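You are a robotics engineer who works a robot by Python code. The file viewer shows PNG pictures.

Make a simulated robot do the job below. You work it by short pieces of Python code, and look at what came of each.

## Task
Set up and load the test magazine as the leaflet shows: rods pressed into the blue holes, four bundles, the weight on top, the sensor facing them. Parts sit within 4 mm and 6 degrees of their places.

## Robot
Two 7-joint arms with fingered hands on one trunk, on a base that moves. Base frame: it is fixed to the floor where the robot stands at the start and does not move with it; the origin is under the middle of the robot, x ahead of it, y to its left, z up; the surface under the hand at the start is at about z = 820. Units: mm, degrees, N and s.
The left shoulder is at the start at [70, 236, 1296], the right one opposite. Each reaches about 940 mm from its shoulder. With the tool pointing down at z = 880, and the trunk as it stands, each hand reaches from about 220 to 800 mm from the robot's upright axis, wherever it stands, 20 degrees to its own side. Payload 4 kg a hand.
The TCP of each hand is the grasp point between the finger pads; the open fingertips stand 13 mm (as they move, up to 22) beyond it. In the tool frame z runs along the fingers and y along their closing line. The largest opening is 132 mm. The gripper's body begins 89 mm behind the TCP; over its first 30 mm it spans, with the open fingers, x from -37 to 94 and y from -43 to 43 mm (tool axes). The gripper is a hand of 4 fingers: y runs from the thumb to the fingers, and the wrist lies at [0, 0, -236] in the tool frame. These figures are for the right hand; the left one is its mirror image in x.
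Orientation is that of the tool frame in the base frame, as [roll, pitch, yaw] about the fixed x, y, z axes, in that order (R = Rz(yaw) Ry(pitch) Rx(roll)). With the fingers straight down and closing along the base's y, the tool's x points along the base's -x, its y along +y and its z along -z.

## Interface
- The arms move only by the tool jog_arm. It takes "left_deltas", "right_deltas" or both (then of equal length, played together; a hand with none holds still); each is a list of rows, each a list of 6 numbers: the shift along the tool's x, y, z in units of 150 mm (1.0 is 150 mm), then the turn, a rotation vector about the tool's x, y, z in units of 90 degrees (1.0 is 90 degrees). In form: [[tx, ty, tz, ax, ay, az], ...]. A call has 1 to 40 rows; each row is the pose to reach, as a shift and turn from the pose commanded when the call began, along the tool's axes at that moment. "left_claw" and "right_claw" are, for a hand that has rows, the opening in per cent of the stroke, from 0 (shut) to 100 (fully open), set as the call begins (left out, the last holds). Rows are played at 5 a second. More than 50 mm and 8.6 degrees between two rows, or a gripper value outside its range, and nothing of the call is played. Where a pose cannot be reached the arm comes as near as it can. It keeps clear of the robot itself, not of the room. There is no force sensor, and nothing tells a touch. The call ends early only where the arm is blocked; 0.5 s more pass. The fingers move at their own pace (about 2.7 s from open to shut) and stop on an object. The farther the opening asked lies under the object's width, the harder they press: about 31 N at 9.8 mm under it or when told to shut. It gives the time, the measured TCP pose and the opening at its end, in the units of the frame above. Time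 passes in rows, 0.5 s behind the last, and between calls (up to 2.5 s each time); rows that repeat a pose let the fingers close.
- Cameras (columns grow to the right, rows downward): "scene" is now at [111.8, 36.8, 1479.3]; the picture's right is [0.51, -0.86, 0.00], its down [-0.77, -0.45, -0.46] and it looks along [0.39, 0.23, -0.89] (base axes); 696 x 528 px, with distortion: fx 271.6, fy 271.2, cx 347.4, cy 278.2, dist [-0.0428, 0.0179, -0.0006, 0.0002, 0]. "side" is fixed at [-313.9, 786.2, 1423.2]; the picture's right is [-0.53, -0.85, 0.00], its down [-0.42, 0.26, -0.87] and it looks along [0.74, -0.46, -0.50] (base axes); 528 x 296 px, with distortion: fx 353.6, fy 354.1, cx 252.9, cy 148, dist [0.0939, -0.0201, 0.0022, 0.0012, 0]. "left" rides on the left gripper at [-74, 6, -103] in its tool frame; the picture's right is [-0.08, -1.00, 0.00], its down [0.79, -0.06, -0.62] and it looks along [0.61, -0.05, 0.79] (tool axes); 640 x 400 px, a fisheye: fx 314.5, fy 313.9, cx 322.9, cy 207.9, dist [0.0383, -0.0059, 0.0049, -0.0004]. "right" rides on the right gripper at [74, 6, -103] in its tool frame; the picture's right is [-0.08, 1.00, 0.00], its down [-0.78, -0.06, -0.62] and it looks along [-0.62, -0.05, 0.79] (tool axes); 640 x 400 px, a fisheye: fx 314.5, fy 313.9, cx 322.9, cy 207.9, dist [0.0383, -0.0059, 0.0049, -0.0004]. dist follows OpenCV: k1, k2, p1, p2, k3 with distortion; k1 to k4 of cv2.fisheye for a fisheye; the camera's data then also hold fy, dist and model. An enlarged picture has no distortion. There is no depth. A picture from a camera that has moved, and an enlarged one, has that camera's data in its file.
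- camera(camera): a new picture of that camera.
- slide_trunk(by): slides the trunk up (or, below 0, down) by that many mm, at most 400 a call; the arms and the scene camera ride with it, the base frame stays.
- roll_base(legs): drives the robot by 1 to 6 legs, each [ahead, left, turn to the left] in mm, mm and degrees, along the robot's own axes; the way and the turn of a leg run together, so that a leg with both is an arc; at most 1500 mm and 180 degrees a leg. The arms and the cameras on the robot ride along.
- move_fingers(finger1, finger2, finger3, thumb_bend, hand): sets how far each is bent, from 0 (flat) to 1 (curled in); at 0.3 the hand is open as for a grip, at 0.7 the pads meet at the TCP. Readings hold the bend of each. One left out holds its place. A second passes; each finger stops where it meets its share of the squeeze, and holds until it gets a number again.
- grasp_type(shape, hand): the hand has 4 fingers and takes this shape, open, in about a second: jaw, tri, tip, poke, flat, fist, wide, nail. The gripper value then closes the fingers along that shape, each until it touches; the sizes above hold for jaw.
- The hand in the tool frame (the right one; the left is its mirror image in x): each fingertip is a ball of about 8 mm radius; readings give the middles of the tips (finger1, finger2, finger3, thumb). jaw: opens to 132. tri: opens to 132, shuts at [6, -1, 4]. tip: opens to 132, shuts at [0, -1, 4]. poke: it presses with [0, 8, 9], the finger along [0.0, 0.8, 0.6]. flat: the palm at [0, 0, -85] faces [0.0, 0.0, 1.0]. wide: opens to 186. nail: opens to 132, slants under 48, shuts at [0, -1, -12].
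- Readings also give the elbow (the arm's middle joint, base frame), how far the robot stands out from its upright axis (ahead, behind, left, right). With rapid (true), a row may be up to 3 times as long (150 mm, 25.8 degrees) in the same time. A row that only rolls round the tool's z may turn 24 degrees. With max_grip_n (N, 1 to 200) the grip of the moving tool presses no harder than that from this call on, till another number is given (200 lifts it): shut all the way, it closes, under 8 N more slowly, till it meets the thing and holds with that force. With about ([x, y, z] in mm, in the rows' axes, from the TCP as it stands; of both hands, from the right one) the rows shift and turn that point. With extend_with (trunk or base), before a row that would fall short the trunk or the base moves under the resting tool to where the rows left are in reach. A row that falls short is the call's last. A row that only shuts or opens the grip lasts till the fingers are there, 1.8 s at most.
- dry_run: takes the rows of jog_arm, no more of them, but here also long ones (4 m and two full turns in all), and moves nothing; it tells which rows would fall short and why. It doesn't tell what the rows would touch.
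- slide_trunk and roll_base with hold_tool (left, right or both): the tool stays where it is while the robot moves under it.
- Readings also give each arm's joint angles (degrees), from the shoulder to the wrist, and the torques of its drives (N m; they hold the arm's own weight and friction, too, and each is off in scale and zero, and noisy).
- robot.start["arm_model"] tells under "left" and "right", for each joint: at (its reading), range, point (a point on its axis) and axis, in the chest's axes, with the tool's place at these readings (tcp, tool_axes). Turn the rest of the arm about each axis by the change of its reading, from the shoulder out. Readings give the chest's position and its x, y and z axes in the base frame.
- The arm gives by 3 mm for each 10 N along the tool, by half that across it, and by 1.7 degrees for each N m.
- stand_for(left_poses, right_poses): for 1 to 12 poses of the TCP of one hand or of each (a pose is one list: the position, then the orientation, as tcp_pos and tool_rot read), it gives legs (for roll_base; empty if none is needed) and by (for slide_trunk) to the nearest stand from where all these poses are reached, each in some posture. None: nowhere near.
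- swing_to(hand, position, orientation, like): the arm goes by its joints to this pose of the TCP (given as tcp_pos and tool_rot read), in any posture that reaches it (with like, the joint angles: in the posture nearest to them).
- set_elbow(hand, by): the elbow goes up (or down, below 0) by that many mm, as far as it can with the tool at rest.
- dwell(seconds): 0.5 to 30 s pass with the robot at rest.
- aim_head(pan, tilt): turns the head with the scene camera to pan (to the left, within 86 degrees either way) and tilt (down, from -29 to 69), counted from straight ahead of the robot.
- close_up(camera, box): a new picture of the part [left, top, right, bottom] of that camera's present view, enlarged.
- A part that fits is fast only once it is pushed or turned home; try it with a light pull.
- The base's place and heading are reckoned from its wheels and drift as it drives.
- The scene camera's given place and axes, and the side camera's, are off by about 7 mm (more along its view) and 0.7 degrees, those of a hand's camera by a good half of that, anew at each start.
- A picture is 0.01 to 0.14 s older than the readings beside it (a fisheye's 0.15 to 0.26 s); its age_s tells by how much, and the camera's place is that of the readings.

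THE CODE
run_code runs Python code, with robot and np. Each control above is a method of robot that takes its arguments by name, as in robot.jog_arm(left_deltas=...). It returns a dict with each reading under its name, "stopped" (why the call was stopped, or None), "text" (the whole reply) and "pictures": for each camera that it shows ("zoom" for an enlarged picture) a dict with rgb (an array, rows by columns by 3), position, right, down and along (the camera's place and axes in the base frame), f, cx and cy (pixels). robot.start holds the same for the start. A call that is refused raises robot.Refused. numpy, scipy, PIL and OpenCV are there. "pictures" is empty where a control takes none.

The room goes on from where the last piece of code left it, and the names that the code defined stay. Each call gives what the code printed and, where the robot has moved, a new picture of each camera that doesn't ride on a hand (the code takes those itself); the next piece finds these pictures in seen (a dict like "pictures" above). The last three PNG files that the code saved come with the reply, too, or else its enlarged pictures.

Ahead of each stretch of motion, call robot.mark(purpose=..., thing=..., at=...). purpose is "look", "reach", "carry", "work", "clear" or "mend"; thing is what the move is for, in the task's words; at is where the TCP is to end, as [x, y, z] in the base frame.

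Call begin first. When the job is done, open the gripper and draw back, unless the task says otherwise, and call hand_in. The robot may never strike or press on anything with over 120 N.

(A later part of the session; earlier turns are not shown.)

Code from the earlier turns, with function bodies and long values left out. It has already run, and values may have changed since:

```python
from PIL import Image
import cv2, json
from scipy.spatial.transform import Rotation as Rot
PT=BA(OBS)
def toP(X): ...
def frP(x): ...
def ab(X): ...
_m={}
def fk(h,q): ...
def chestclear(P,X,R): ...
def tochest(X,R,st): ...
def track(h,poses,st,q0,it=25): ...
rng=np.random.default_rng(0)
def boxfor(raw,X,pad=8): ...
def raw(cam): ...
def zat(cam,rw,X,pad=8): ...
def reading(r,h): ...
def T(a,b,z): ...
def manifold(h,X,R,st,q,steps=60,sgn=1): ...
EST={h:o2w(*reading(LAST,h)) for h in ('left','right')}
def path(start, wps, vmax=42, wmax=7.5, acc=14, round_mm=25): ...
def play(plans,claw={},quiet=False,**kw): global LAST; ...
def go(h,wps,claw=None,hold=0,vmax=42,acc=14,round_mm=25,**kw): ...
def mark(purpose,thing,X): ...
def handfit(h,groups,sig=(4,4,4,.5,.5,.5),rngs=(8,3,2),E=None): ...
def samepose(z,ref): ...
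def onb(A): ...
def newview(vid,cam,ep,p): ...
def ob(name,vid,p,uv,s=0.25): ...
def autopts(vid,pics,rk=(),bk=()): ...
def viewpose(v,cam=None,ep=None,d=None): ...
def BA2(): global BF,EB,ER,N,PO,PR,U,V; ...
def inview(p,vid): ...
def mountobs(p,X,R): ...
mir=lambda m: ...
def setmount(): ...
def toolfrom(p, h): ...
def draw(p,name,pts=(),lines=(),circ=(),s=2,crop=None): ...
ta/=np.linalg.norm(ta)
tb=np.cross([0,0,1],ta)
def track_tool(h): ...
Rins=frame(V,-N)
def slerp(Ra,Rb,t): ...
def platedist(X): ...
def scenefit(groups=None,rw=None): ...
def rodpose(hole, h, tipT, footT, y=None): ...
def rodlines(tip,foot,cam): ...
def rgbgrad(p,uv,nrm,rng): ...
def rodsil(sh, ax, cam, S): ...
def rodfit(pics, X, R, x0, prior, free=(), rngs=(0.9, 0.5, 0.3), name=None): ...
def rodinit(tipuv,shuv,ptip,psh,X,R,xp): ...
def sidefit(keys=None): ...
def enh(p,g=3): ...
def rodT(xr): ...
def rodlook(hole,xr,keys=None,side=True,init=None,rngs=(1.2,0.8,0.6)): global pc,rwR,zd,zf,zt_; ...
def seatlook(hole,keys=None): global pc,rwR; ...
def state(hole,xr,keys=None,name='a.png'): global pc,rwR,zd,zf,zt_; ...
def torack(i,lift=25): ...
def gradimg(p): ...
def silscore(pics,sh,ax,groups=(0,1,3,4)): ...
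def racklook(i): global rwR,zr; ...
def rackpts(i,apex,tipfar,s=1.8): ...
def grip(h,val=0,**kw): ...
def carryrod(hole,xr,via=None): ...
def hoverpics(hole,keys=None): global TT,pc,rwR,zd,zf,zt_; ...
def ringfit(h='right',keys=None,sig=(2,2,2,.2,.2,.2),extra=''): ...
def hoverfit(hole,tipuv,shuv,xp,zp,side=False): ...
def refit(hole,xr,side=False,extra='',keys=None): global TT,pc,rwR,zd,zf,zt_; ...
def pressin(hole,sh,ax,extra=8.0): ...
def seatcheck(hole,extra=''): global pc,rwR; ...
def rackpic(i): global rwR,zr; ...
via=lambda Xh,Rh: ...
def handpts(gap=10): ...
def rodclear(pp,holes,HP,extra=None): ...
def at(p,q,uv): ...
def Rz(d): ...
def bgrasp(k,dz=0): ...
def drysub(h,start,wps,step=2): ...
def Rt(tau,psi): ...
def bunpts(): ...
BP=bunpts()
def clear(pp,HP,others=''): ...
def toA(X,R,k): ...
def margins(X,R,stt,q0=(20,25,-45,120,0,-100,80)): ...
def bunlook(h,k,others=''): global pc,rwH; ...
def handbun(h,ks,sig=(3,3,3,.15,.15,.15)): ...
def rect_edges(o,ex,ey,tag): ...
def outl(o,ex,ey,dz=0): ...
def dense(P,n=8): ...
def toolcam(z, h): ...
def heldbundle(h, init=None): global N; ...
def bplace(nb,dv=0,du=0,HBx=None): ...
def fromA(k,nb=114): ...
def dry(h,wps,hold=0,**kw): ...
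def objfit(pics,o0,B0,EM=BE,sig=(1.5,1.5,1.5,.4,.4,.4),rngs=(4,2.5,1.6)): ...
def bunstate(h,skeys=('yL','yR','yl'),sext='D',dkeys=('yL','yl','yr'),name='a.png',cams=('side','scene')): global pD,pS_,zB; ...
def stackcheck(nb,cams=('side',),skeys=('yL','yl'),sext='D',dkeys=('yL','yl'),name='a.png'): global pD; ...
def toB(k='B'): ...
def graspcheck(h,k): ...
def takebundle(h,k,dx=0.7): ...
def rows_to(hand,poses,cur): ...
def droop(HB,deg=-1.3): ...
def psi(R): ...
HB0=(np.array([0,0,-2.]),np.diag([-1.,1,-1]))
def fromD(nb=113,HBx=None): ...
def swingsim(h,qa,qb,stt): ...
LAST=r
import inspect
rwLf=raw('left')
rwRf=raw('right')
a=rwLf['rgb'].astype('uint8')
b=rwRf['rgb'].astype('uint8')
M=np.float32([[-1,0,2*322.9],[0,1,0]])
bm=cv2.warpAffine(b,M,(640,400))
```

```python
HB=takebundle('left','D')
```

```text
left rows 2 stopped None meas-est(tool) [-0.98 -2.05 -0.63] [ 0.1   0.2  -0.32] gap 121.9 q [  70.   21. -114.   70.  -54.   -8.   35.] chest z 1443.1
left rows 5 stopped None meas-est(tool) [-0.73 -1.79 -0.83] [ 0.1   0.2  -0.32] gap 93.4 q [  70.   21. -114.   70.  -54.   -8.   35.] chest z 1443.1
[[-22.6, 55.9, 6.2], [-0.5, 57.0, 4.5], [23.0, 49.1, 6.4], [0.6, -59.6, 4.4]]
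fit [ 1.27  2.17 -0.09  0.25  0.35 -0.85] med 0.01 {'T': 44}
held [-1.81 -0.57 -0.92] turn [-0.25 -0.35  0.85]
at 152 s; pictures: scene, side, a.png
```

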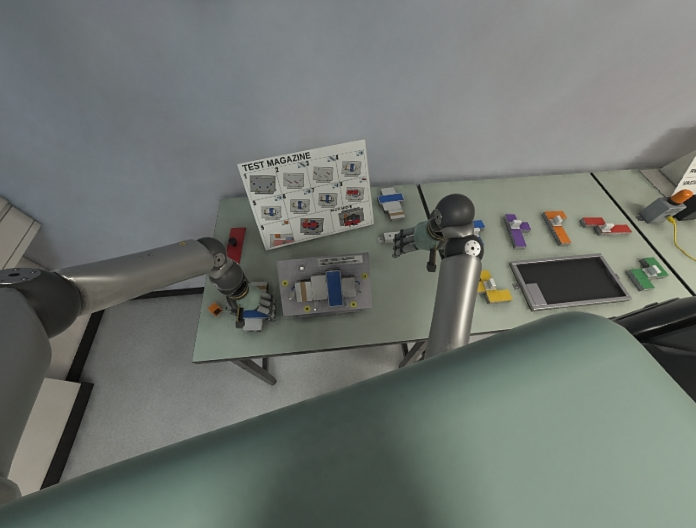

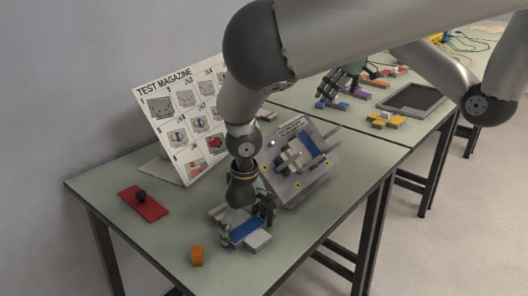

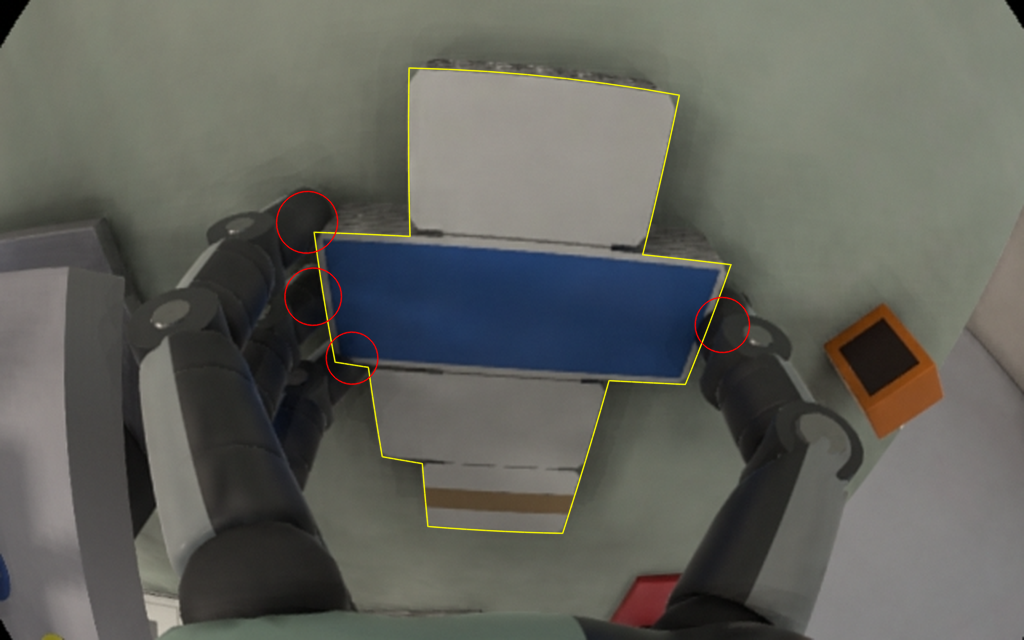

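```python
wp=fromD(113,droop(HB))
print(dry('left',wp))
pp=path(EST['left'],wp)
stc=(-161.7,87,28.6,LAST['chest position'][2])
tr=track('left',pp,stc,np.array(LAST['left_joint angles']))
HPl=handpts(93)*[-1,1,1,1]
cl=clear(pp,HPl); cb=clear(pp,BP)
for (X,R),t,c,c2 in zip(pp,tr,cl,cb): print(np.round(toP(X)),np.round(t[0]),round(t[1],1),round(t[2]),round(t[3]),c,c2)
print(_m['left'][7])
```

```text
20 left hand would fall short: row 16, 17, 18, 19, 20 (row 16: joint 5, 7 at its end (1 is at the shoulder); short by 24.0 mm and 4.0 degrees; another posture of the arm reaches the last pose; with extend_with the robot looks for a place from which the rows are in reach)
False
[-244.  -29.  -41.] [  70.   21. -112.   69.  -56.   -7.   34.] 0.0 28 154 (71, 22, 14) (106, 50, 12)
[-244.  -20.  -29.] [  72.   22. -112.   72.  -57.   -8.   36.] 0.0 27 159 (66, 21, 29) (97, 48, 26)
[-244.  -12.  -16.] [  73.   25. -111.   78.  -57.  -11.   42.] 0.0 27 165 (62, 19, 43) (91, 47, 39)
[-244.   -1.    1.] [  74.   29. -110.   85.  -57.  -15.   50.] 0.0 27 173 (58, 20, 62) (86, 44, 55)
[-243.   11.   19.] [  76.   32. -110.   92.  -56.  -19.   58.] 0.0 28 180 (54, 25, 83) (82, 43, 73)
[-238.   21.   36.] [  77.   34. -109.   97.  -56.  -22.   67.] 0.0 28 186 (46, 32, 100) (73, 44, 89)
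[-232.   30.   51.] [  78.   36. -109.  103.  -55.  -26.   75.] 0.0 29 190 (40, 41, 115) (66, 47, 104)
[-226.   39.   67.] [  79.   38. -108.  107.  -55.  -29.   84.] 0.0 29 193 (41, 54, 130) (61, 56, 119)
[-220.   48.   83.] [  80.   39. -108.  112.  -56.  -32.   93.] 0.0 28 195 (47, 66, 145) (51, 67, 135)
[-213.   58.   99.] [  82.   39. -109.  116.  -57.  -36.  102.] 0.0 27 196 (56, 80, 160) (40, 79, 151)
[-207.   66.  114.] [  84.   39. -110.  120.  -58.  -39.  114.] 0.0 24 196 (64, 94, 174) (35, 93, 167)
[-191.   68.  124.] [  85.   36. -111.  122.  -59.  -43.  126.] 0.0 22 191 (64, 103, 179) (26, 102, 175)
[-168.   64.  130.] [  86.   32. -112.  124.  -61.  -47.  139.] 0.0 20 177 (60, 109, 179) (15, 107, 176)
[-146.   61.  136.] [  85.   27. -112.  125.  -66.  -51.  153.] 0.0 18 160 (58, 116, 178) (22, 114, 177)
[-123.   57.  142.] [  81.   22. -109.  125.  -75.  -55.  169.] 0.0 3 142 (44, 124, 178) (25, 122, 179)
[-87.  51. 145.] [  76.   14. -106.  122.  -84.  -59.  172.] 34.3 0 123 (43, 129, 175) (27, 127, 177)
[-48.  45. 144.] [  72.    5. -105.  118.  -84.  -63.  172.] 79.0 0 102 (27, 130, 168) (24, 128, 172)
[-14.  41. 141.] [ 22.  11. -60. 117. -66. -96. 116.] 0.0 18 75 (33, 127, 162) (20, 124, 166)
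[  6.  39. 137.] [ 29.  13. -71. 115. -43. -95. 106.] 0.0 20 84 (35, 122, 157) (17, 119, 162)
[ 11.  37. 130.] [ 32.  13. -76. 114. -35. -94. 103.] 0.0 21 88 (28, 115, 152) (9, 112, 156)
[[ -66.  170.]
 [ -23.  147.]
 [-147.  147.]
 [   2.  144.]
 [ -84.   84.]
 [-115.  115.]
 [-172.  172.]]
at 152 s; pictures: scene, side
```

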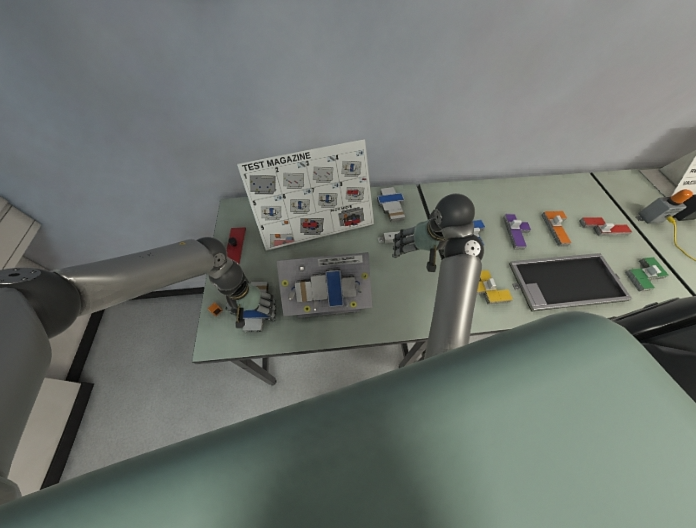

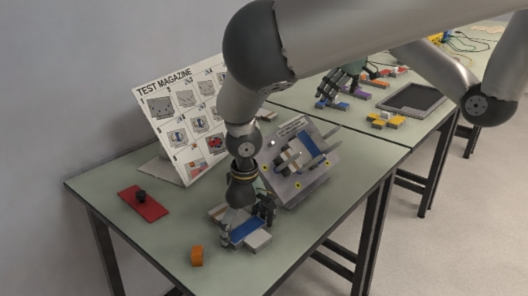

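```python
def manifold(h,X,R,q0,st,n=60,step=4):
    Xc,Rc=tochest(X,R,st); rg=_m[h][7]; out=[]
    for sg in (1,-1):
        q=np.array(q0,float); prev=None; L=[]
        for k in range(n):
            for it in range(6):
                x,r,P,Ax=fk(h,q); e=np.r_[(Xc-x)/300,Rot.from_matrix(Rc@r.T).as_rotvec()]
                J=np.vstack([np.cross(Ax,x-P).T/300,Ax.T]); q=q+np.degrees(J.T@np.linalg.solve(J@J.T+1e-5*np.eye(6),e))
            nv=np.linalg.svd(J)[2][-1]
            if prev is None: nv=nv*sg*np.sign((fk(h,q+nv)[2][3]-P[3])[2])
            elif nv@prev<0: nv=-nv
            prev=nv; L.append((q.copy(),np.minimum(q-rg[:,0],rg[:,1]-q).min(),chestclear(P,x,r).min(),P[3].copy())); q=q+nv*step
        out=L[::-1]+out[1:] if sg==-1 else L
    return out
for i in [0,5,10,12,14,16,19]:
    X,R=pp[i]; q0=tr[i][0] if i not in (15,16) else tr[14][0]
    m=manifold('left',X,R,q0,stc,n=36,step=6)
    print('row',i,np.round(toP(X)))
    print('  '+' '.join('%d:%d/%d'%(o[3][2],o[1],min(o[2],99)) for o in m[::2] if o[1]>-10))
print(LAST['left_elbow'])
```

```text
row 0 [-244.  -29.  -41.]
  -324:22/42 -321:22/45 -317:23/49 -312:23/54 -305:16/61 -298:10/69 -289:7/79 -279:5/89 -268:5/99 -255:5/99 -242:6/99 -229:8/99 -214:10/99 -198:12/99 -182:15/99 -166:18/99 -149:21/99 -132:25/99 -115:29/99 -98:22/99 -82:15/99 -67:7/99 -54:0/99 -42:-6/99
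row 5 [-238.   21.   36.]
  -259:-6/99 -241:-2/99 -221:1/99 -199:5/99 -178:9/99 -156:13/99 -133:17/99 -110:21/99 -87:25/99 -64:30/99 -41:25/99 -18:17/99 3:10/99 24:2/99 42:-4/99
row 10 [-207.   66.  114.]
  -230:-9/99 -205:-3/99 -180:1/99 -155:5/99 -130:10/99 -104:14/99 -78:19/99 -51:23/99 -24:24/99 3:23/99 31:17/99 58:10/99 84:3/99 107:-2/99 127:-8/99
row 12 [-168.   64.  130.]
  -214:-9/99 -188:-3/99 -162:1/99 -134:6/99 -106:10/99 -78:15/99 -48:20/99 -18:19/99 11:19/99 41:16/99 69:9/99 95:3/99 118:-2/99 136:-7/99
row 14 [-123.   57.  142.]
  -138:-4/99 -107:1/99 -75:4/99 -42:1/99 -9:-1/99 22:-4/99 53:-7/99
row 16 [-48.  45. 144.]
  
row 19 [ 11.  37. 130.]
  -320:-2/41 -314:6/52 -307:15/62 -301:19/71 -295:20/78 -290:20/85 -284:21/90 -278:21/95 -272:21/99 -266:21/99 -260:21/99 -254:21/99 -248:21/99 -242:20/99 -236:20/99 -229:19/99 -221:18/99 -212:9/99 -200:0/97 -184:-8/95
[13.9, 565.8, 1317.2]
at 152 s; pictures: none, as the robot has not moved
```

```python
x,r_,P,Ax=fk('left',np.zeros(7)); print(np.round(P),np.round(Ax,2),x,np.round(r_,2))
for i in [0,10,14,19]:
    X,R=pp[i]; q0=tr[i][0]
    m=manifold('left',X,R,q0,stc,n=40,step=6)
    print('row',i,np.round(toP(X)))
    for o in m[::5]: print('   ',np.round(o[0]),round(o[1]),round(o[2]),np.round(o[3]))
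```

```text
[[  67.  160.    1.]
 [  67.  233.    1.]
 [  67.  233. -103.]
 [  99.  234. -346.]
 [  68.  234. -627.]
 [  69.  235. -705.]
 [  69.  235. -760.]] [[ 0. -1. -0.]
 [ 1.  0.  0.]
 [-0. -0.  1.]
 [ 0. -1. -0.]
 [ 1.  0.  0.]
 [ 0. -1. -0.]
 [-0. -0.  1.]] [  68.99  234.94 -941.38] [[-0.  1.  0.]
 [ 1.  0.  0.]
 [ 0.  0. -1.]]
row 0 [-244.  -29.  -41.]
    [ 14.  -2.  -7.  76. -19. -90. -80.] 21 38 [ 182.  219. -328.]
    [ 17.  -1.  -4.  72. -41. -89. -61.] 22 44 [ 197.  228. -323.]
    [ 21.   2.  -5.  67. -61. -86. -41.] 23 54 [ 220.  242. -312.]
    [ 27.   7. -15.  62. -75. -77. -21.] 9 74 [ 250.  269. -294.]
    [ 34.  14. -33.  60. -79. -61.  -6.] 5 99 [ 278.  300. -268.]
    [ 42.  19. -53.  61. -77. -45.   5.] 7 122 [ 305.  325. -236.]
    [ 51.  22. -74.  63. -71. -30.  15.] 13 140 [ 333.  338. -199.]
    [ 62.  23. -96.  66. -64. -17.  25.] 20 151 [ 359.  338. -158.]
    [  72.   20. -116.   69.  -54.   -5.   36.] 30 154 [ 382.  325. -115.]
    [  81.   14. -136.   72.  -42.    5.   48.] 11 150 [401. 296. -75.]
    [  87.    6. -154.   75.  -27.   11.   62.] -7 137 [412. 255. -42.]
    [  91.   -4. -170.   76.  -10.   15.   76.] -23 120 [413. 204. -24.]
    [  91.  -14. -187.   76.    8.   15.   90.] -40 101 [405. 151. -23.]
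    [  88.  -24. -205.   75.   24.   12.  104.] -58 82 [388. 103. -39.]
    [  81.  -32. -224.   73.   39.    6.  117.] -77 65 [365.  67. -68.]
    [  72.  -37. -244.   70.   51.   -2.  129.] -97 48 [ 341.   45. -104.]
row 10 [-207.   66.  114.]
    [  21.   -7.  -16.  107. -191.  -78.  158.] -107 23 [ 219.  183. -309.]
    [  22.   -3.  -15.  107. -171.  -78.  137.] -87 38 [ 227.  209. -308.]
    [  22.    3.  -15.  108. -149.  -76.  117.] -65 56 [ 226.  242. -309.]
    [  23.   12.  -20.  111. -127.  -71.  102.] -43 84 [ 226.  293. -304.]
    [  28.   24.  -34.  114. -106.  -63.   97.] -22 125 [ 242.  360. -273.]
    [ 39.  35. -52. 116. -91. -55.  99.] -7 162 [ 272.  411. -218.]
    [ 54.  40. -72. 118. -78. -49. 104.] 6 185 [ 304.  435. -156.]
    [ 71.  41. -93. 119. -67. -43. 109.] 17 196 [333. 439. -91.]
    [  87.   38. -114.  120.  -56.  -39.  115.] 24 194 [359. 422. -24.]
    [ 102.   29. -133.  121.  -43.  -34.  122.] 14 179 [380. 380.  45.]
    [ 113.   15. -150.  122.  -28.  -31.  131.] -3 148 [390. 308. 108.]
    [ 120.   -2. -164.  122.  -12.  -28.  140.] -17 107 [383. 213. 147.]
    [ 123.  -20. -177.  122.    5.  -28.  150.] -30 66 [357. 111. 151.]
    [ 122.  -39. -191.  122.   22.  -30.  160.] -44 32 [317.  21. 119.]
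    [ 114.  -54. -208.  121.   36.  -32.  168.] -61 3 [274. -40.  64.]
    [ 100.  -64. -229.  121.   47.  -35.  174.] -82 -18 [241. -68.  12.]
row 14 [-123.   57.  142.]
    [  15.    1.  -54.  119. -226.  -75.  257.] -142 39 [ 177.  215. -329.]
    [  22.    3.  -55.  117. -204.  -78.  238.] -120 47 [ 213.  224. -315.]
    [  26.    4.  -54.  116. -183.  -78.  217.] -99 55 [ 235.  233. -304.]
    [  28.    7.  -52.  116. -163.  -78.  195.] -79 67 [ 249.  250. -296.]
    [  31.   12.  -52.  118. -141.  -76.  176.] -57 85 [ 262.  280. -284.]
    [  38.   19.  -59.  120. -119.  -72.  162.] -35 115 [ 286.  322. -255.]
    [  51.   25.  -75.  123. -100.  -66.  160.] -16 142 [ 328.  353. -196.]
    [ 68.  26. -94. 124. -86. -60. 164.] -2 142 [ 369.  356. -123.]
    [  84.   21. -113.  125.  -72.  -54.  170.] 2 142 [399. 331. -42.]
    [  99.   11. -129.  126.  -58.  -48.  178.] -6 142 [411. 275.  38.]
    [ 112.   -4. -143.  127.  -43.  -44.  187.] -15 107 [397. 192. 106.]
    [ 121.  -21. -155.  128.  -26.  -41.  197.] -25 62 [353.  94. 143.]
    [ 129.  -41. -164.  128.  -10.  -39.  207.] -35 16 [285.   1. 141.]
    [ 136.  -61. -172.  128.    7.  -39.  217.] -45 -42 [204. -72.  99.]
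    [ 142.  -81. -180.  128.   23.  -40.  228.] -58 -94 [ 125. -110.   23.]
    [ 129.  -89. -198.  128.   30.  -41.  232.] -66 -113 [  96. -114.  -14.]
row 19 [ 11.  37. 130.]
    [  -0.  -69.   35.   95. -167. -153.   95.] -83 -116 [  92.  -85. -140.]
    [ -10.  -59.   13.   96. -157. -149.  105.] -73 -121 [  66.  -61. -187.]
    [ -10.  -45.   -5.   98. -145. -141.  117.] -61 -81 [  54.  -12. -246.]
    [  -5.  -29.  -21.  100. -132. -131.  127.] -48 -46 [  71.   53. -298.]
    [   4.  -16.  -35.  103. -117. -118.  134.] -33 -12 [ 116.  124. -327.]
    [  14.   -4.  -49.  106. -100. -107.  136.] -16 22 [ 173.  186. -328.]
    [ 23.   4. -60. 110. -78. -99. 128.] 6 53 [ 216.  234. -314.]
    [ 28.  10. -69. 112. -54. -95. 114.] 20 75 [ 242.  267. -299.]
    [ 33.  14. -77. 114. -30. -94. 100.] 21 91 [ 260.  288. -284.]
    [ 38.  16. -86. 115.  -7. -93.  85.] 22 101 [ 278.  298. -269.]
    [ 42.  15. -95. 115.  17. -93.  70.] 22 105 [ 296.  296. -254.]
    [  47.   13. -104.  114.   41.  -94.   55.] 21 105 [ 315.  281. -240.]
    [  52.    8. -113.  111.   65.  -97.   41.] 18 101 [ 334.  256. -222.]
    [  59.    2. -123.  108.   88. -102.   29.] -4 96 [ 356.  218. -193.]
    [  69.   -8. -135.  104.  108. -112.   25.] -24 91 [ 377.  165. -142.]
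    [  79.  -20. -150.  101.  124. -124.   30.] -40 77 [377.  99. -85.]
at 152 s; pictures: none, as the robot has not moved
```

```python
import time
HBd=droop(HB); q00=np.array(LAST['left_joint angles']); G,RG=bgrasp('D')
def mkw(p):
    w=[(EST['left'][0]+[0,0,25],EST['left'][1],16)]
    for k in range(3): w.append((frP(p[5*k:5*k+3]),Rt(p[5*k+3],p[5*k+4])))
    w+=[bplace(121,4,HBx=HBd),bplace(113,3,0.8,HBx=HBd)+(10,)]
    return w
def ev(p,it=12,verbose=False):
    pp=path(EST['left'],mkw(p)); tr=track('left',pp,stc,q00,it)
    Q=np.array([t[0] for t in tr]); dq=np.abs(np.diff(Q,axis=0)).max(); err=max(t[1] for t in tr); mg=min(t[2] for t in tr); cc=min(t[3] for t in tr)
    c1=np.array(clear(pp[:-3],HPl)); c2=np.array(clear(pp[:-3],BP)); cm=min(c1[:,0].min(),c2[:,0].min(),c1[2:,1].min(),c2[2:,1].min())
    if verbose:
        for (X,R),t,a,b in zip(pp,tr,c1,c2): print(np.round(toP(X)),np.round(t[0]),round(t[1],1),round(t[2]),round(t[3]),round(t[4][3][2]),a,b)
    return err*2+max(0,18-mg)+max(0,dq-14)*0.6+max(0,14-cm)*2+max(0,60-cc)*0.3+len(pp)*0.3,(round(err,1),round(mg),round(dq),round(cc),cm,len(pp))
p0=np.array([-230,30,60,0.15,-80, -150,70,135,0.6,-50, -50,50,145,0.9,-20.]); sg=np.array([30,30,25,.15,15]*3)
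t0=time.time(); best=[(ev(p0)[0],p0)]
while time.time()-t0<45:
    b=best[rng.integers(min(len(best),3))][1]; p=b+sg*rng.normal(size=15)*rng.choice([0.3,0.7,1.2])*(rng.random(15)<0.5)
    best.append((ev(p)[0],p)); best.sort(key=lambda x:x[0]); best=best[:8]
for c,p in best[:4]: print(round(c,1),ev(p)[1],np.round(p,2))
ev(best[0][1],verbose=True)
print(dry('left',mkw(best[0][1])))
```

```text
30.7 (np.float64(0.0), 19, 16, 75, np.int64(3), 25) [-181.32   69.64  111.59    0.33  -76.13 -108.52   48.77  135.23    1.34  -64.7  -127.37   57.03   84.66    0.71  -10.2 ]
31.4 (np.float64(0.0), 18, 17, 72, np.int64(3), 25) [-186.12   69.64  113.85    0.14  -73.29 -108.52   71.38  135.04    1.35  -64.71 -114.35   59.36   94.03    0.71  -23.41]
32.9 (np.float64(0.0), 20, 21, 70, np.int64(3), 23) [-186.12   55.74  114.68    0.3   -72.75 -108.52   71.08  130.09    1.3   -56.94 -114.35   59.36   93.85    0.71  -23.41]
32.9 (np.float64(0.0), 19, 16, 76, np.int64(2), 25) [-186.12   69.64  116.02    0.31  -71.27 -108.52   48.77  132.92    1.38  -64.7  -114.35   57.66   84.66    0.71  -10.2 ]
[-244.  -29.  -40.] [  70.   20. -113.   69.  -56.   -7.   34.] 0.0 28 154 -122 [70 21 14] [105  49  12]
[-242.  -19.  -28.] [  72.   22. -112.   72.  -57.   -8.   36.] 0.0 27 158 -113 [63 18 30] [94 46 28]
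[-234.   -6.   -7.] [  74.   24. -111.   79.  -59.  -10.   42.] 0.0 25 165 -100 [48  9 54] [77 36 50]
[-220.   14.   23.] [  77.   27. -110.   88.  -60.  -14.   51.] 0.0 24 172 -80 [32  6 89] [59 24 83]
[-206.   34.   56.] [  82.   28. -110.   97.  -61.  -16.   62.] 0.0 23 177 -55 [ 15  28 127] [ 43  27 118]
[-192.   55.   88.] [  87.   28. -112.  105.  -63.  -18.   73.] 0.0 21 178 -26 [  6  59 165] [ 27  44 153]
[-175.   68.  113.] [  91.   28. -113.  113.  -62.  -23.   84.] 0.0 22 178 -5 [ 15  85 190] [ 20  70 174]
[-163.   64.  118.] [  90.   28. -115.  118.  -60.  -33.   89.] 0.0 24 178 -9 [ 13  94 189] [ 15  81 168]
[-150.   61.  122.] [  88.   27. -116.  122.  -59.  -45.   94.] 0.0 22 176 -22 [ 16 102 187] [  7  94 163]
[-137.   57.  126.] [  85.   25. -117.  124.  -60.  -57.   99.] 0.0 20 154 -43 [ 25 111 185] [  7 107 158]
[-124.   53.  130.] [  78.   24. -115.  125.  -64.  -70.  104.] 0.0 19 133 -80 [ 36 117 183] [ 16 109 154]
[-112.   50.  134.] [  71.   24. -113.  125.  -59.  -83.  100.] 0.0 19 121 -118 [ 47 116 181] [ 18 105 150]
[-111.   50.  129.] [  66.   27. -108.  124.  -53.  -83.   94.] 0.0 20 125 -139 [ 43 111 174] [ 17 101 147]
[-113.   51.  122.] [ 57.  31. -97. 123. -49. -82.  87.] 0.0 21 133 -171 [ 42 106 167] [ 18  98 146]
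[-116.   52.  116.] [ 46.  32. -84. 122. -48. -81.  80.] 0.0 22 142 -210 [ 40 101 161] [ 17  95 145]
[-118.   53.  110.] [ 34.  31. -69. 120. -48. -82.  74.] 0.0 24 146 -249 [ 39  94 156] [ 16  90 144]
[-120.   54.  104.] [ 24.  27. -55. 119. -48. -82.  67.] 0.0 25 129 -285 [ 37  86 151] [ 15  84 144]
[-123.   55.   97.] [ 15.  22. -44. 117. -47. -84.  61.] 0.0 27 109 -312 [ 35  78 146] [ 11  76 143]
[-125.   56.   91.] [  9.  15. -34. 116. -46. -85.  55.] 0.0 28 89 -330 [ 33  69 143] [  7  67 141]
[-119.   56.   88.] [  7.  10. -30. 115. -42. -87.  53.] 0.0 28 75 -338 [ 25  64 141] [  3  62 141]
[-81.  51. 103.] [ 13.  16. -45. 117. -34. -87.  65.] 0.0 27 91 -325 [ 26  81 146] [  5  79 147]
[-43.  46. 117.] [ 22.  19. -61. 117. -28. -89.  77.] 0.0 26 99 -306 [  5  99 152] [  3  97 153]
25 every row is in reach
True
at 152 s; pictures: scene, side
```

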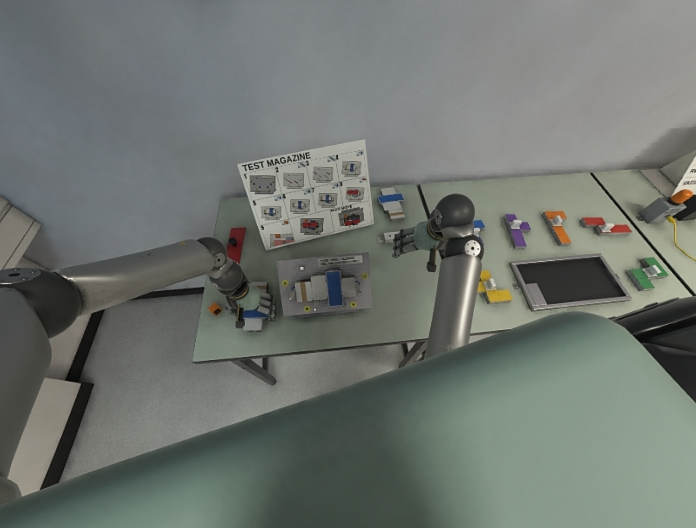

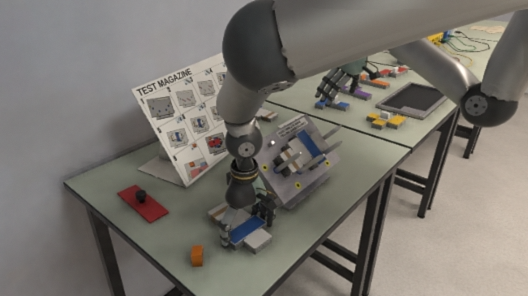

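```python
def jpath(h,qa,qb,st,n=24):
    Rb_=Rot.from_euler('z',st[2],degrees=True).as_matrix(); out=[]
    for t in np.linspace(0,1,n):
        x,r_,Pj,_=fk(h,qa+(qb-qa)*t); out.append((Rb_@x+[st[0],st[1],st[3]],Rb_@r_))
    return out
def taupsi(R):
    z=-R[:,2]; return np.degrees(np.arctan2(-z@ta,z[2])).round(),np.degrees(np.arcsin(z@tb)).round()
Hv=bplace(128,5,HBx=HBd)
mb=manifold('left',*Hv,tr[19][0],stc,n=20,step=5)
for dz in (90,140,190):
    A=(EST['left'][0]+[0,0,dz]+10*tb,RG)
    qa=track('left',path(EST['left'],[A]),stc,q00)[-1][0]
    for o in mb[::3]:
        if o[1]<12: continue
        pj=jpath('left',qa,o[0],stc); c1=np.array(clear(pj,HPl)); c2=np.array(clear(pj,BP))
        print(dz,np.round(qa),np.round(o[0]),'hand',c1.min(0),'bundle',c2.min(0),'mid',np.round(toP(pj[12][0])),taupsi(pj[12][1]))
```

```text
90 [  81.   25. -116.   82.  -60.   -3.   41.] [  22.    7.  -62.  114.  -63. -100.  115.] hand [-21 -16  56] bundle [-5 -7 46] mid [-13. -23.  50.] (np.float64(22.0), np.float64(7.0))
90 [  81.   25. -116.   82.  -60.   -3.   41.] [ 26.  10. -67. 115. -51. -98. 109.] hand [-20 -16  56] bundle [-4 -7 45] mid [-15. -14.  44.] (np.float64(24.0), np.float64(8.0))
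90 [  81.   25. -116.   82.  -60.   -3.   41.] [ 29.  12. -72. 116. -39. -97. 102.] hand [-18 -15  56] bundle [-5 -7 45] mid [-15.  -3.  39.] (np.float64(26.0), np.float64(10.0))
90 [  81.   25. -116.   82.  -60.   -3.   41.] [ 32.  14. -77. 117. -27. -96.  96.] hand [-16 -16  57] bundle [-5 -7 45] mid [-15.   8.  34.] (np.float64(29.0), np.float64(11.0))
90 [  81.   25. -116.   82.  -60.   -3.   41.] [ 35.  15. -82. 117. -15. -96.  89.] hand [-22 -16  59] bundle [-6 -7 45] mid [-13.  21.  30.] (np.float64(31.0), np.float64(12.0))
90 [  81.   25. -116.   82.  -60.   -3.   41.] [ 38.  16. -87. 117.  -4. -96.  82.] hand [-20 -16  60] bundle [-5 -7 46] mid [-11.  35.  27.] (np.float64(34.0), np.float64(13.0))
90 [  81.   25. -116.   82.  -60.   -3.   41.] [ 41.  16. -92. 117.   8. -96.  75.] hand [-19 -17  63] bundle [-5 -7 47] mid [-8. 49. 25.] (np.float64(37.0), np.float64(13.0))
90 [  81.   25. -116.   82.  -60.   -3.   41.] [ 44.  15. -97. 117.  20. -96.  69.] hand [-18 -18  65] bundle [-2 -7 49] mid [-4. 65. 24.] (np.float64(41.0), np.float64(14.0))
90 [  81.   25. -116.   82.  -60.   -3.   41.] [  47.   14. -102.  117.   32.  -96.   62.] hand [-15 -19  68] bundle [-3 -7 51] mid [ 1. 82. 24.] (np.float64(44.0), np.float64(15.0))
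140 [  89.   26. -119.   88.  -61.    0.   46.] [  22.    7.  -62.  114.  -63. -100.  115.] hand [-16  12  87] bundle [-5 -6 77] mid [-9. -2. 64.] (np.float64(23.0), np.float64(9.0))
140 [  89.   26. -119.   88.  -61.    0.   46.] [ 26.  10. -67. 115. -51. -98. 109.] hand [-15  10  87] bundle [-5 -7 76] mid [-10.   6.  59.] (np.float64(25.0), np.float64(10.0))
140 [  89.   26. -119.   88.  -61.    0.   46.] [ 29.  12. -72. 116. -39. -97. 102.] hand [-15   9  88] bundle [-5 -7 76] mid [-9. 16. 55.] (np.float64(27.0), np.float64(12.0))
140 [  89.   26. -119.   88.  -61.    0.   46.] [ 32.  14. -77. 117. -27. -96.  96.] hand [-17   7  89] bundle [-5 -7 76] mid [-8. 26. 51.] (np.float64(30.0), np.float64(13.0))
140 [  89.   26. -119.   88.  -61.    0.   46.] [ 35.  15. -82. 117. -15. -96.  89.] hand [-16   5  91] bundle [-4 -7 77] mid [-6. 38. 48.] (np.float64(32.0), np.float64(14.0))
140 [  89.   26. -119.   88.  -61.    0.   46.] [ 38.  16. -87. 117.  -4. -96.  82.] hand [-13   0  94] bundle [-6 -7 79] mid [-3. 51. 46.] (np.float64(35.0), np.float64(15.0))
140 [  89.   26. -119.   88.  -61.    0.   46.] [ 41.  16. -92. 117.   8. -96.  75.] hand [-12  -5  97] bundle [-5 -7 81] mid [ 1. 65. 44.] (np.float64(38.0), np.float64(16.0))
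140 [  89.   26. -119.   88.  -61.    0.   46.] [ 44.  15. -97. 117.  20. -96.  69.] hand [-10 -10 100] bundle [-4 -7 83] mid [ 5. 80. 43.] (np.float64(41.0), np.float64(17.0))
140 [  89.   26. -119.   88.  -61.    0.   46.] [  47.   14. -102.  117.   32.  -96.   62.] hand [ -8 -14 104] bundle [-4 -7 86] mid [10. 97. 44.] (np.float64(45.0), np.float64(18.0))
190 [  97.   27. -121.   93.  -62.    5.   50.] [  22.    7.  -62.  114.  -63. -100.  115.] hand [-13  37 114] bundle [ -5  -4 103] mid [-5. 18. 78.] (np.float64(24.0), np.float64(11.0))
190 [  97.   27. -121.   93.  -62.    5.   50.] [ 26.  10. -67. 115. -51. -98. 109.] hand [-14  36 114] bundle [ -4  -5 103] mid [-5. 25. 73.] (np.float64(26.0), np.float64(12.0))
190 [  97.   27. -121.   93.  -62.    5.   50.] [ 29.  12. -72. 116. -39. -97. 102.] hand [-14  34 115] bundle [ -5  -2 104] mid [-4. 34. 70.] (np.float64(28.0), np.float64(14.0))
190 [  97.   27. -121.   93.  -62.    5.   50.] [ 32.  14. -77. 117. -27. -96.  96.] hand [-10  31 117] bundle [ -4  -4 105] mid [-2. 44. 67.] (np.float64(30.0), np.float64(15.0))
190 [  97.   27. -121.   93.  -62.    5.   50.] [ 35.  15. -82. 117. -15. -96.  89.] hand [-14  26 119] bundle [ -4   0 107] mid [ 1. 56. 64.] (np.float64(33.0), np.float64(16.0))
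190 [  97.   27. -121.   93.  -62.    5.   50.] [ 38.  16. -87. 117.  -4. -96.  82.] hand [ -5  21 123] bundle [ -5  -1 109] mid [ 5. 68. 62.] (np.float64(36.0), np.float64(18.0))
190 [  97.   27. -121.   93.  -62.    5.   50.] [ 41.  16. -92. 117.   8. -96.  75.] hand [  4  17 127] bundle [ -5   3 112] mid [ 9. 82. 61.] (np.float64(39.0), np.float64(19.0))
190 [  97.   27. -121.   93.  -62.    5.   50.] [ 44.  15. -97. 117.  20. -96.  69.] hand [  9  13 132] bundle [ -1   2 115] mid [14. 96. 61.] (np.float64(42.0), np.float64(20.0))
190 [  97.   27. -121.   93.  -62.    5.   50.] [  47.   14. -102.  117.   32.  -96.   62.] hand [ 15   9 137] bundle [ -3   4 119] mid [ 19. 112.  62.] (np.float64(45.0), np.float64(21.0))
at 152 s; pictures: none, as the robot has not moved
```

```python
def tolow(X,R,q0):
    m=manifold('left',X,R,q0,stc,n=44,step=6); i0=int(np.argmin([np.abs(o[0]-q0).sum() for o in m])); L=m[:i0+1][::-1]
    if L[min(3,len(L)-1)][3][2]>L[0][3][2]: L=m[i0:]
    mn=99; out=None
    for o in L:
        mn=min(mn,o[1])
        if o[3][2]<-290: return round(mn),np.round(o[0]),round(o[2])
    return round(mn),None,None
for u,v,n in [(-230,20,40),(-225,50,90),(-200,60,125),(-160,55,135),(-120,50,140)]:
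    print((u,v,n),round(frP([u,v,n])[2]))
    for tau in (0,0.3,0.6,0.9,1.1,1.3):
        w=[(EST['left'][0]+[0,0,25],EST['left'][1]),(frP([-235,min(v,40),min(n,80)]),Rt(tau*0.6,-80)),(frP([u,v,n]),Rt(tau,-70))]
        t=track('left',path(EST['left'],w),stc,q00,10)[-1]
        print('    ',tau,np.round(t[0]),round(t[1],1),round(t[4][3][2]),tolow(w[-1][0],w[-1][1],t[0]))
```

```text
(-230, 20, 40) 941
     0 [  83.   25. -115.   87.  -62.   -5.   70.] 0.0 -53 (-110, None, None)
     0.3 [  78.   33. -110.   98.  -57.  -23.   70.] 0.0 -74 (-22, array([  25.,   13.,  -21.,   88., -106.,  -70.,   43.]), 90)
     0.6 [  71.   40. -106.  107.  -47.  -40.   62.] 0.0 -101 (16, array([ 17.,  27., -31., 104., -68., -65.,  23.]), 130)
     0.9 [  63.   46. -107.  112.  -22.  -52.   42.] 0.0 -127 (32, array([  5.,  35., -37., 112., -21., -61., -12.]), 151)
     1.1 [  58.   48. -112.  113.    7.  -55.   20.] 0.0 -144 (31, array([ -1.,  35., -40., 113.,   4., -53., -31.]), 152)
     1.3 [  51.   47. -114.  110.   34.  -52.   -2.] 0.0 -172 (33, array([ -4.,  35., -43., 111.,  17., -42., -40.]), 152)
(-225, 50, 90) 998
     0 [  92.   26. -118.   96.  -63.   -1.   77.] 0.0 -2 (-126, None, None)
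     0.3 [  88.   34. -113.  107.  -60.  -19.   79.] 0.0 -22 (-128, None, None)
     0.6 [  81.   40. -109.  115.  -55.  -37.   74.] 0.0 -54 (-21, array([  22.,   20.,  -24.,  108., -105.,  -67.,   52.]), 110)
     0.9 [  70.   47. -106.  120.  -38.  -54.   57.] 0.0 -93 (24, array([  6.,  32., -27., 120., -45., -68.,   4.]), 144)
     1.1 [  64.   51. -111.  122.   -6.  -60.   30.] 0.0 -112 (22, array([ -2.,  35., -35., 122.,  -3., -61., -28.]), 154)
     1.3 [  57.   51. -116.  121.   34.  -58.   -3.] 0.0 -143 (22, array([ -7.,  35., -38., 122.,  16., -50., -44.]), 151)
(-200, 60, 125) 1032
     0 [  97.   25. -118.  103.  -64.    1.   85.] 0.0 26 (-134, None, None)
     0.3 [  93.   31. -115.  113.  -63.  -17.   87.] 0.0 7 (-139, None, None)
     0.6 [  87.   36. -112.  121.  -61.  -36.   87.] 0.0 -24 (-47, array([  27.,   13.,  -27.,  112., -131.,  -66.,   81.]), 92)
     0.9 [  76.   42. -106.  126.  -54.  -55.   76.] 0.0 -73 (5, array([ 14.,  28., -29., 124., -79., -72.,  37.]), 132)
     1.1 [  68.   49. -109.  128.  -22.  -66.   45.] 0.0 -99 (15, array([ -1.,  35., -39., 129.,   4., -68., -33.]), 138)
     1.3 [  62.   48. -122.  127.   43.  -65.   -8.] 0.0 -133 (16, array([ -4.,  35., -46., 128.,  29., -56., -52.]), 122)
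(-160, 55, 135) 1036
     0 [  98.   20. -118.  105.  -63.    1.   91.] 0.0 33 (-137, None, None)
     0.3 [  95.   24. -116.  114.  -63.  -17.   95.] 0.0 18 (-144, None, None)
     0.6 [  90.   27. -114.  122.  -64.  -36.   98.] 0.0 -10 (-61, array([  28.,    7.,  -34.,  112., -145.,  -67.,  101.]), 73)
     0.9 [  80.   31. -110.  126.  -65.  -56.   95.] 0.0 -61 (-22, array([  23.,   22.,  -39.,  122., -106.,  -76.,   71.]), 113)
     1.1 [  67.   40. -104.  128.  -45.  -71.   68.] 0.0 -116 (14, array([ 11.,  35., -63., 129.,  42., -72., -53.]), 103)
     1.3 [  85.   26. -147.  128.   45.  -77.   18.] 21.6 -55 (-2, array([ 10.,  36., -70., 128.,  55., -60., -61.]), 98)
(-120, 50, 140) 1037
     0 [  98.   14. -118.  105.  -62.    2.   97.] 0.0 37 (-138, None, None)
     0.3 [  96.   17. -117.  114.  -63.  -16.  102.] 0.0 26 (-146, None, None)
     0.6 [  93.   18. -117.  121.  -65.  -34.  108.] 0.0 6 (-76, array([  29.,    0.,  -40.,  110., -160.,  -68.,  120.]), 50)
     0.9 [  88.   17. -118.  125.  -69.  -54.  114.] 0.0 -27 (-70, array([  30.,    9.,  -55.,  117., -154.,  -79.,  130.]), 76)
     1.1 [ 57.  27. -90. 125. -84. -76.  99.] 6.1 -172 (-2, None, None)
     1.3 [  81.   26. -131.  128.   -7.  -83.   57.] 0.0 -71 (-43, array([  26.,   19.,  -61.,  120., -127., -101.,  110.]), 102)
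at 152 s; pictures: none, as the robot has not moved
```

```python
def mk2(t1=0.55,t2=1.0,t3=1.0,t4=1.0,ps3=-20,v=42):
    return [(EST['left'][0]+[0,0,25]+2*tb,EST['left'][1],16),(frP([-248,25,45]),Rt(t1,-88)),(frP([-240,52,105]),Rt(t2,-65)),(frP([-190,56,138]),Rt(t3,ps3),v),(frP([-110,48,144]),Rt(t4,-3),v),(frP([-20,42,142]),Rins,v),bplace(119,3.5,0.8,HBx=HBd),bplace(113,3,0.8,HBx=HBd)+(10,)]
def ev2(w,verbose=False,it=12):
    pp=path(EST['left'],w); tr=track('left',pp,stc,q00,it)
    Q=np.array([t[0] for t in tr]); dq=np.abs(np.diff(Q,axis=0)).max(); err=max(t[1] for t in tr); mg=min(t[2] for t in tr); cc=min(t[3] for t in tr)
    c1=np.array(clear(pp,HPl)); c2=np.array(clear(pp,BP))
    if verbose:
        for (X,R),t,a,b in zip(pp,tr,c1,c2): print(np.round(toP(X)),np.round(t[0]),round(t[1],1),round(t[2]),round(t[3]),round(t[4][3][2]),a,b)
    return round(err,1),round(mg),round(dq),round(cc),c1[:-3].min(0),c2[:-3].min(0),len(pp)
for a in [(0.55,1.0,1.0,1.0),(0.55,0.95,1.05,1.05),(0.5,0.9,1.0,1.1),(0.55,1.0,1.1,1.1),(0.55,1.0,1.1,1.0),(0.5,0.9,0.95,1.0)]:
    w=mk2(*a); print(a,ev2(w)); dry('left',w)
ev2(mk2(),True)
```

```text
(0.55, 1.0, 1.0, 1.0) (np.float64(4.2), 0, 29, 85, array([26, 21, 14]), array([19, 49, 12]), 22)
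22 every row is in reach
(0.55, 0.95, 1.05, 1.05) (np.float64(0.0), 14, 13, 87, array([25, 21, 14]), array([18, 49, 12]), 22)
22 every row is in reach
(0.5, 0.9, 1.0, 1.1) (np.float64(0.0), 15, 12, 87, array([24, 21, 14]), array([18, 49, 12]), 22)
22 every row is in reach
(0.55, 1.0, 1.1, 1.1) (np.float64(0.0), 14, 11, 96, array([24, 21, 14]), array([17, 49, 12]), 22)
22 every row is in reach
(0.55, 1.0, 1.1, 1.0) (np.float64(0.0), 14, 18, 89, array([26, 21, 15]), array([17, 49, 13]), 22)
22 every row is in reach
(0.5, 0.9, 0.95, 1.0) (np.float64(57.6), 0, 50, 68, array([25, 21, 14]), array([19, 49, 12]), 22)
22 every row is in reach
[-245.  -29.  -40.] [  70.   21. -113.   69.  -56.   -7.   34.] 0.0 28 154 -122 [71 22 14] [106  51  12]
[-246.  -19.  -28.] [  72.   23. -112.   73.  -57.   -9.   36.] 0.0 27 160 -113 [67 22 30] [98 50 27]
[-246.   -9.  -12.] [  73.   28. -111.   82.  -55.  -15.   39.] 0.0 29 171 -103 [61 21 47] [90 49 41]
[-247.    5.   11.] [  74.   34. -110.   93.  -53.  -23.   42.] 0.0 31 183 -93 [58 23 71] [86 50 61]
[-248.   19.   36.] [  74.   39. -108.  103.  -50.  -32.   45.] 0.0 34 193 -86 [59 38 97] [86 53 82]
[-247.   30.   55.] [  73.   44. -107.  110.  -46.  -39.   47.] 0.0 34 201 -86 [ 57  55 119] [84 62 98]
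[-245.   36.   70.] [  71.   47. -105.  115.  -42.  -44.   49.] 0.0 29 206 -90 [ 52  70 135] [ 80  72 109]
[-243.   43.   86.] [  68.   51. -103.  119.  -37.  -50.   50.] 0.0 25 210 -95 [ 50  82 148] [ 77  82 121]
[-240.   50.  100.] [  65.   53. -102.  123.  -30.  -55.   49.] 0.0 21 198 -101 [ 52  93 160] [ 76  93 133]
[-234.   53.  109.] [  63.   54. -100.  125.  -29.  -58.   55.] 0.0 19 187 -108 [ 53  99 164] [ 71  99 140]
[-225.   53.  115.] [ 61.  53. -96. 126. -32. -60.  64.] 0.0 18 179 -116 [ 55 103 165] [ 57 101 146]
[-217.   54.  120.] [ 59.  52. -93. 127. -36. -61.  73.] 0.0 17 172 -124 [ 59 107 166] [ 45 104 152]
[-209.   54.  125.] [ 56.  51. -89. 128. -41. -63.  83.] 0.0 16 165 -133 [ 61 112 167] [ 36 109 159]
[-201.   55.  131.] [ 54.  49. -86. 128. -47. -64.  94.] 0.0 16 158 -143 [ 65 117 169] [ 31 115 165]
[-192.   56.  136.] [ 52.  47. -82. 129. -54. -66. 106.] 0.0 15 151 -155 [ 69 122 171] [ 30 120 169]
[-167.   54.  140.] [ 48.  40. -76. 128. -68. -70. 124.] 0.0 16 141 -183 [ 64 126 171] [ 19 124 171]
[-132.   50.  142.] [ 22.  25. -47. 126. -84. -82. 121.] 4.2 0 123 -291 [ 49 128 169] [ 25 126 172]
[-92.  47. 144.] [ 19.  23. -51. 125. -66. -87. 108.] 0.0 18 112 -303 [ 43 130 168] [ 26 128 172]
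[-51.  44. 143.] [ 24.  20. -60. 122. -54. -91. 106.] 0.0 22 104 -300 [ 26 129 165] [ 22 127 169]
[-15.  41. 141.] [ 27.  16. -67. 119. -47. -93. 105.] 0.0 22 93 -297 [ 32 126 162] [ 20 124 166]
[  7.  39. 137.] [ 29.  13. -72. 115. -42. -95. 105.] 0.0 20 85 -294 [ 34 122 158] [ 17 119 162]
[ 12.  38. 130.] [ 31.  13. -74. 114. -38. -94. 104.] 0.0 21 86 -289 [ 27 115 152] [  9 112 156]
at 152 s; pictures: scene, side
```

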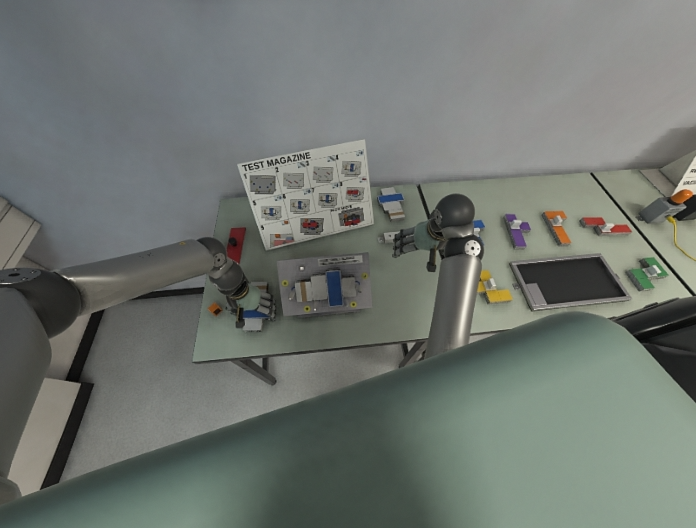

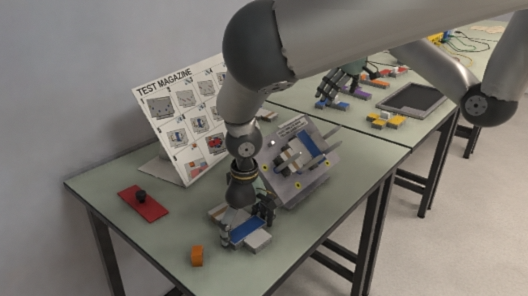

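```python
w=mk2(0.53,0.97,1.09,1.1,v=36); print(ev2(w))
if dry('left',w,hold=2):
    mark('carry','bundle',bplace(36)[0])
    r=go('left',w,hold=2)
    HB=heldbundle('left',HB); print(r['left_fingertips'])
    rw=raw('left'); draw(toolcam(rw,'left'),'a.png',lines=[dense(outl(HB[0],HB[1][:,0],HB[1][:,1]))],s=1.8)
```

```text
(np.float64(0.0), 14, 11, 95, array([24, 21, 14]), array([21, 49, 12]), 24)
24 every row is in reach
left rows 26 stopped None meas-est(tool) [5.51 1.96 0.63] [ 0.11  0.21 -0.16] gap 94.0 q [ 34.  16. -80. 116. -25. -94.  98.] chest z 1446.5
fit [-1.01 -0.01  0.65 -0.14  0.64 -0.12] med 0.01 {'T': 44}
held [-1.98 -0.67 -0.72] turn [-0.11 -0.99  0.97]
[[-22.6, 55.9, 6.2], [-0.5, 57.0, 4.5], [23.0, 49.1, 6.4], [0.6, -59.6, 4.4]]
at 159 s; pictures: scene, side, a.png
```

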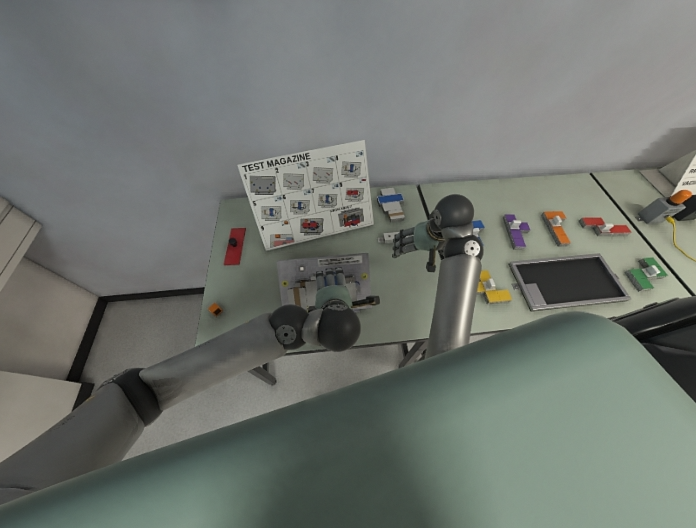

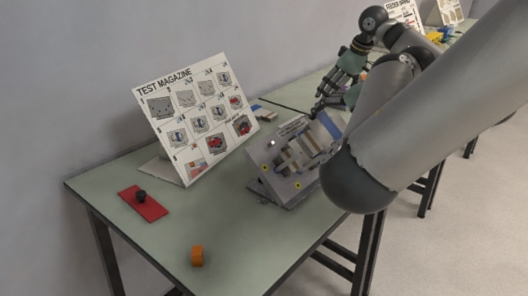

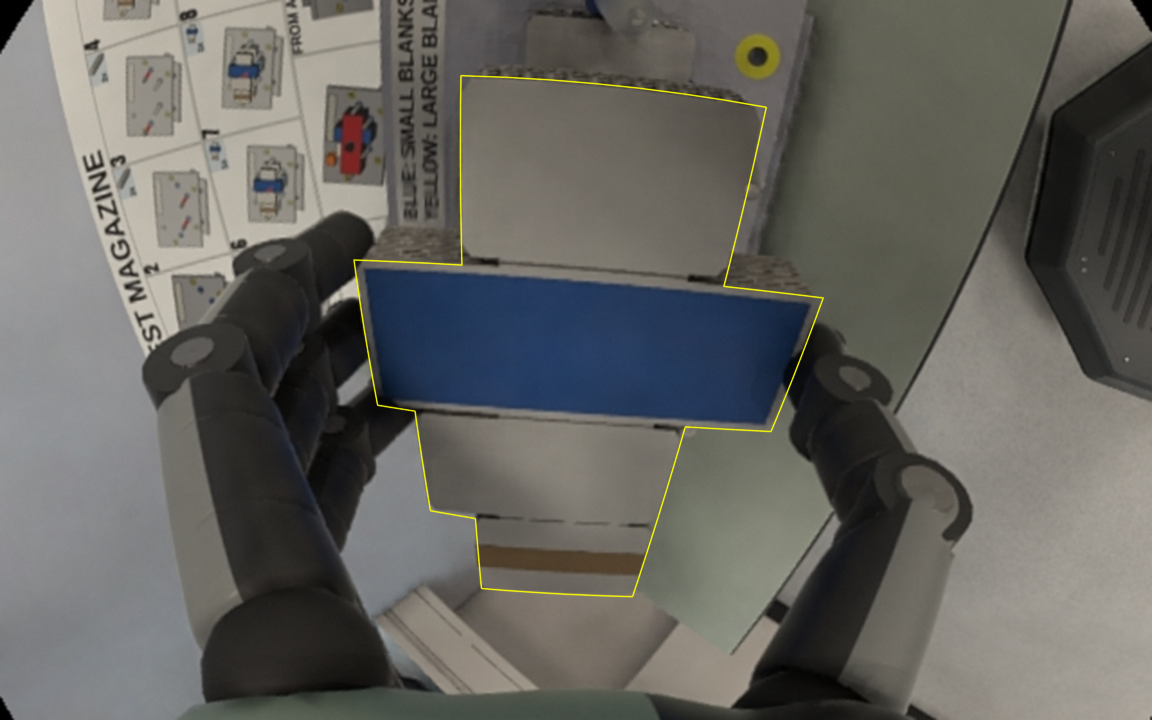

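```python
Xn,Rn=bunstate('left',skeys=('yL','yR','yl'),sext='C',dkeys=('yL','yl'))
print({k:np.round(toP(v),1) for k,v in PT.items()})
```

```text
fit [ 0.26 -0.06  0.06  0.03 -0.02 -0.01] med 0.02 {'yL': 36, 'yl': 36}
fit [-1.78 -0.27 -1.13  0.04 -0.14 -0.  ] med 0.05 {'C': 44, 'yL': 36, 'yR': 36, 'yl': 2}
objfit [-0.92  0.57 -0.75  0.12  0.06  0.09] [(53, 53), (21, 21)]
bundle bottom (du,dv,n) [ -5.21   3.72 112.38] turn uvn [-0.29  1.    0.4 ]
tool-est [6.55 0.53 0.58] [ 0.14  0.35 -0.27]
{'A0': array([210.3, -27.1, -55.9]), 'A1': array([247.9, -27.2, -55.9]), 'A2': array([ 247.5, -103.3,    8.1]), 'A3': array([ 209.9, -103.2,    8.1]), 'B0': array([ 225.5,   87.8, -152.7]), 'B1': array([ 263.2,   85.9, -151. ]), 'B2': array([256.4,   9.9, -87. ]), 'B3': array([218.7,  11.8, -88.7]), 'C1': array([ 323.7,  324.2, -351.3]), 'C2': array([ 326.3,  295.3, -327. ]), 'C3': array([ 226.9,  289.5, -322.1]), 'D0': array([-196.3,  -53. ,  -34.1]), 'D1': array([-295.5,  -47.8,  -38.4]), 'D2': array([-292.9,  -19.1,  -62.5]), 'D3': array([-193.7,  -24.2,  -58.2]), 'bL': array([-103.9,   34.2,   -0. ]), 'bR': array([80. , 34.2, -0. ]), 'bl': array([-41.9,   0. ,   0. ]), 'br': array([41.9, -0. , -0. ]), 'scr0': array([ 201.8,  148.6, -221.1]), 'scr1': array([ 372.9,  148.9, -217.2]), 'tip0': array([ 233.9,  226.2, -128.4]), 'tip1': array([ 269.6,  226.1, -128.4]), 'tip2': array([ 305.6,  226.1, -128.4]), 'tip3': array([ 341.7,  226.2, -128.5]), 'yL': array([-129.6,   56.1,   -0. ]), 'yR': array([105.7,  56.2,  -0. ]), 'yl': array([-73.8, -27.8,  -0. ]), 'yr': array([ 65.9, -27.8,  -0. ]), 'C0': array([ 224. ,  318.3, -346.4]), 'hole0': array([ 233.8,  159.2, -208.3]), 'rkB': array([ 214.2,  171.5, -218.4]), 'rkF': array([ 213.9,  146.9, -198.3])}
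at 159 s; pictures: a.png
```

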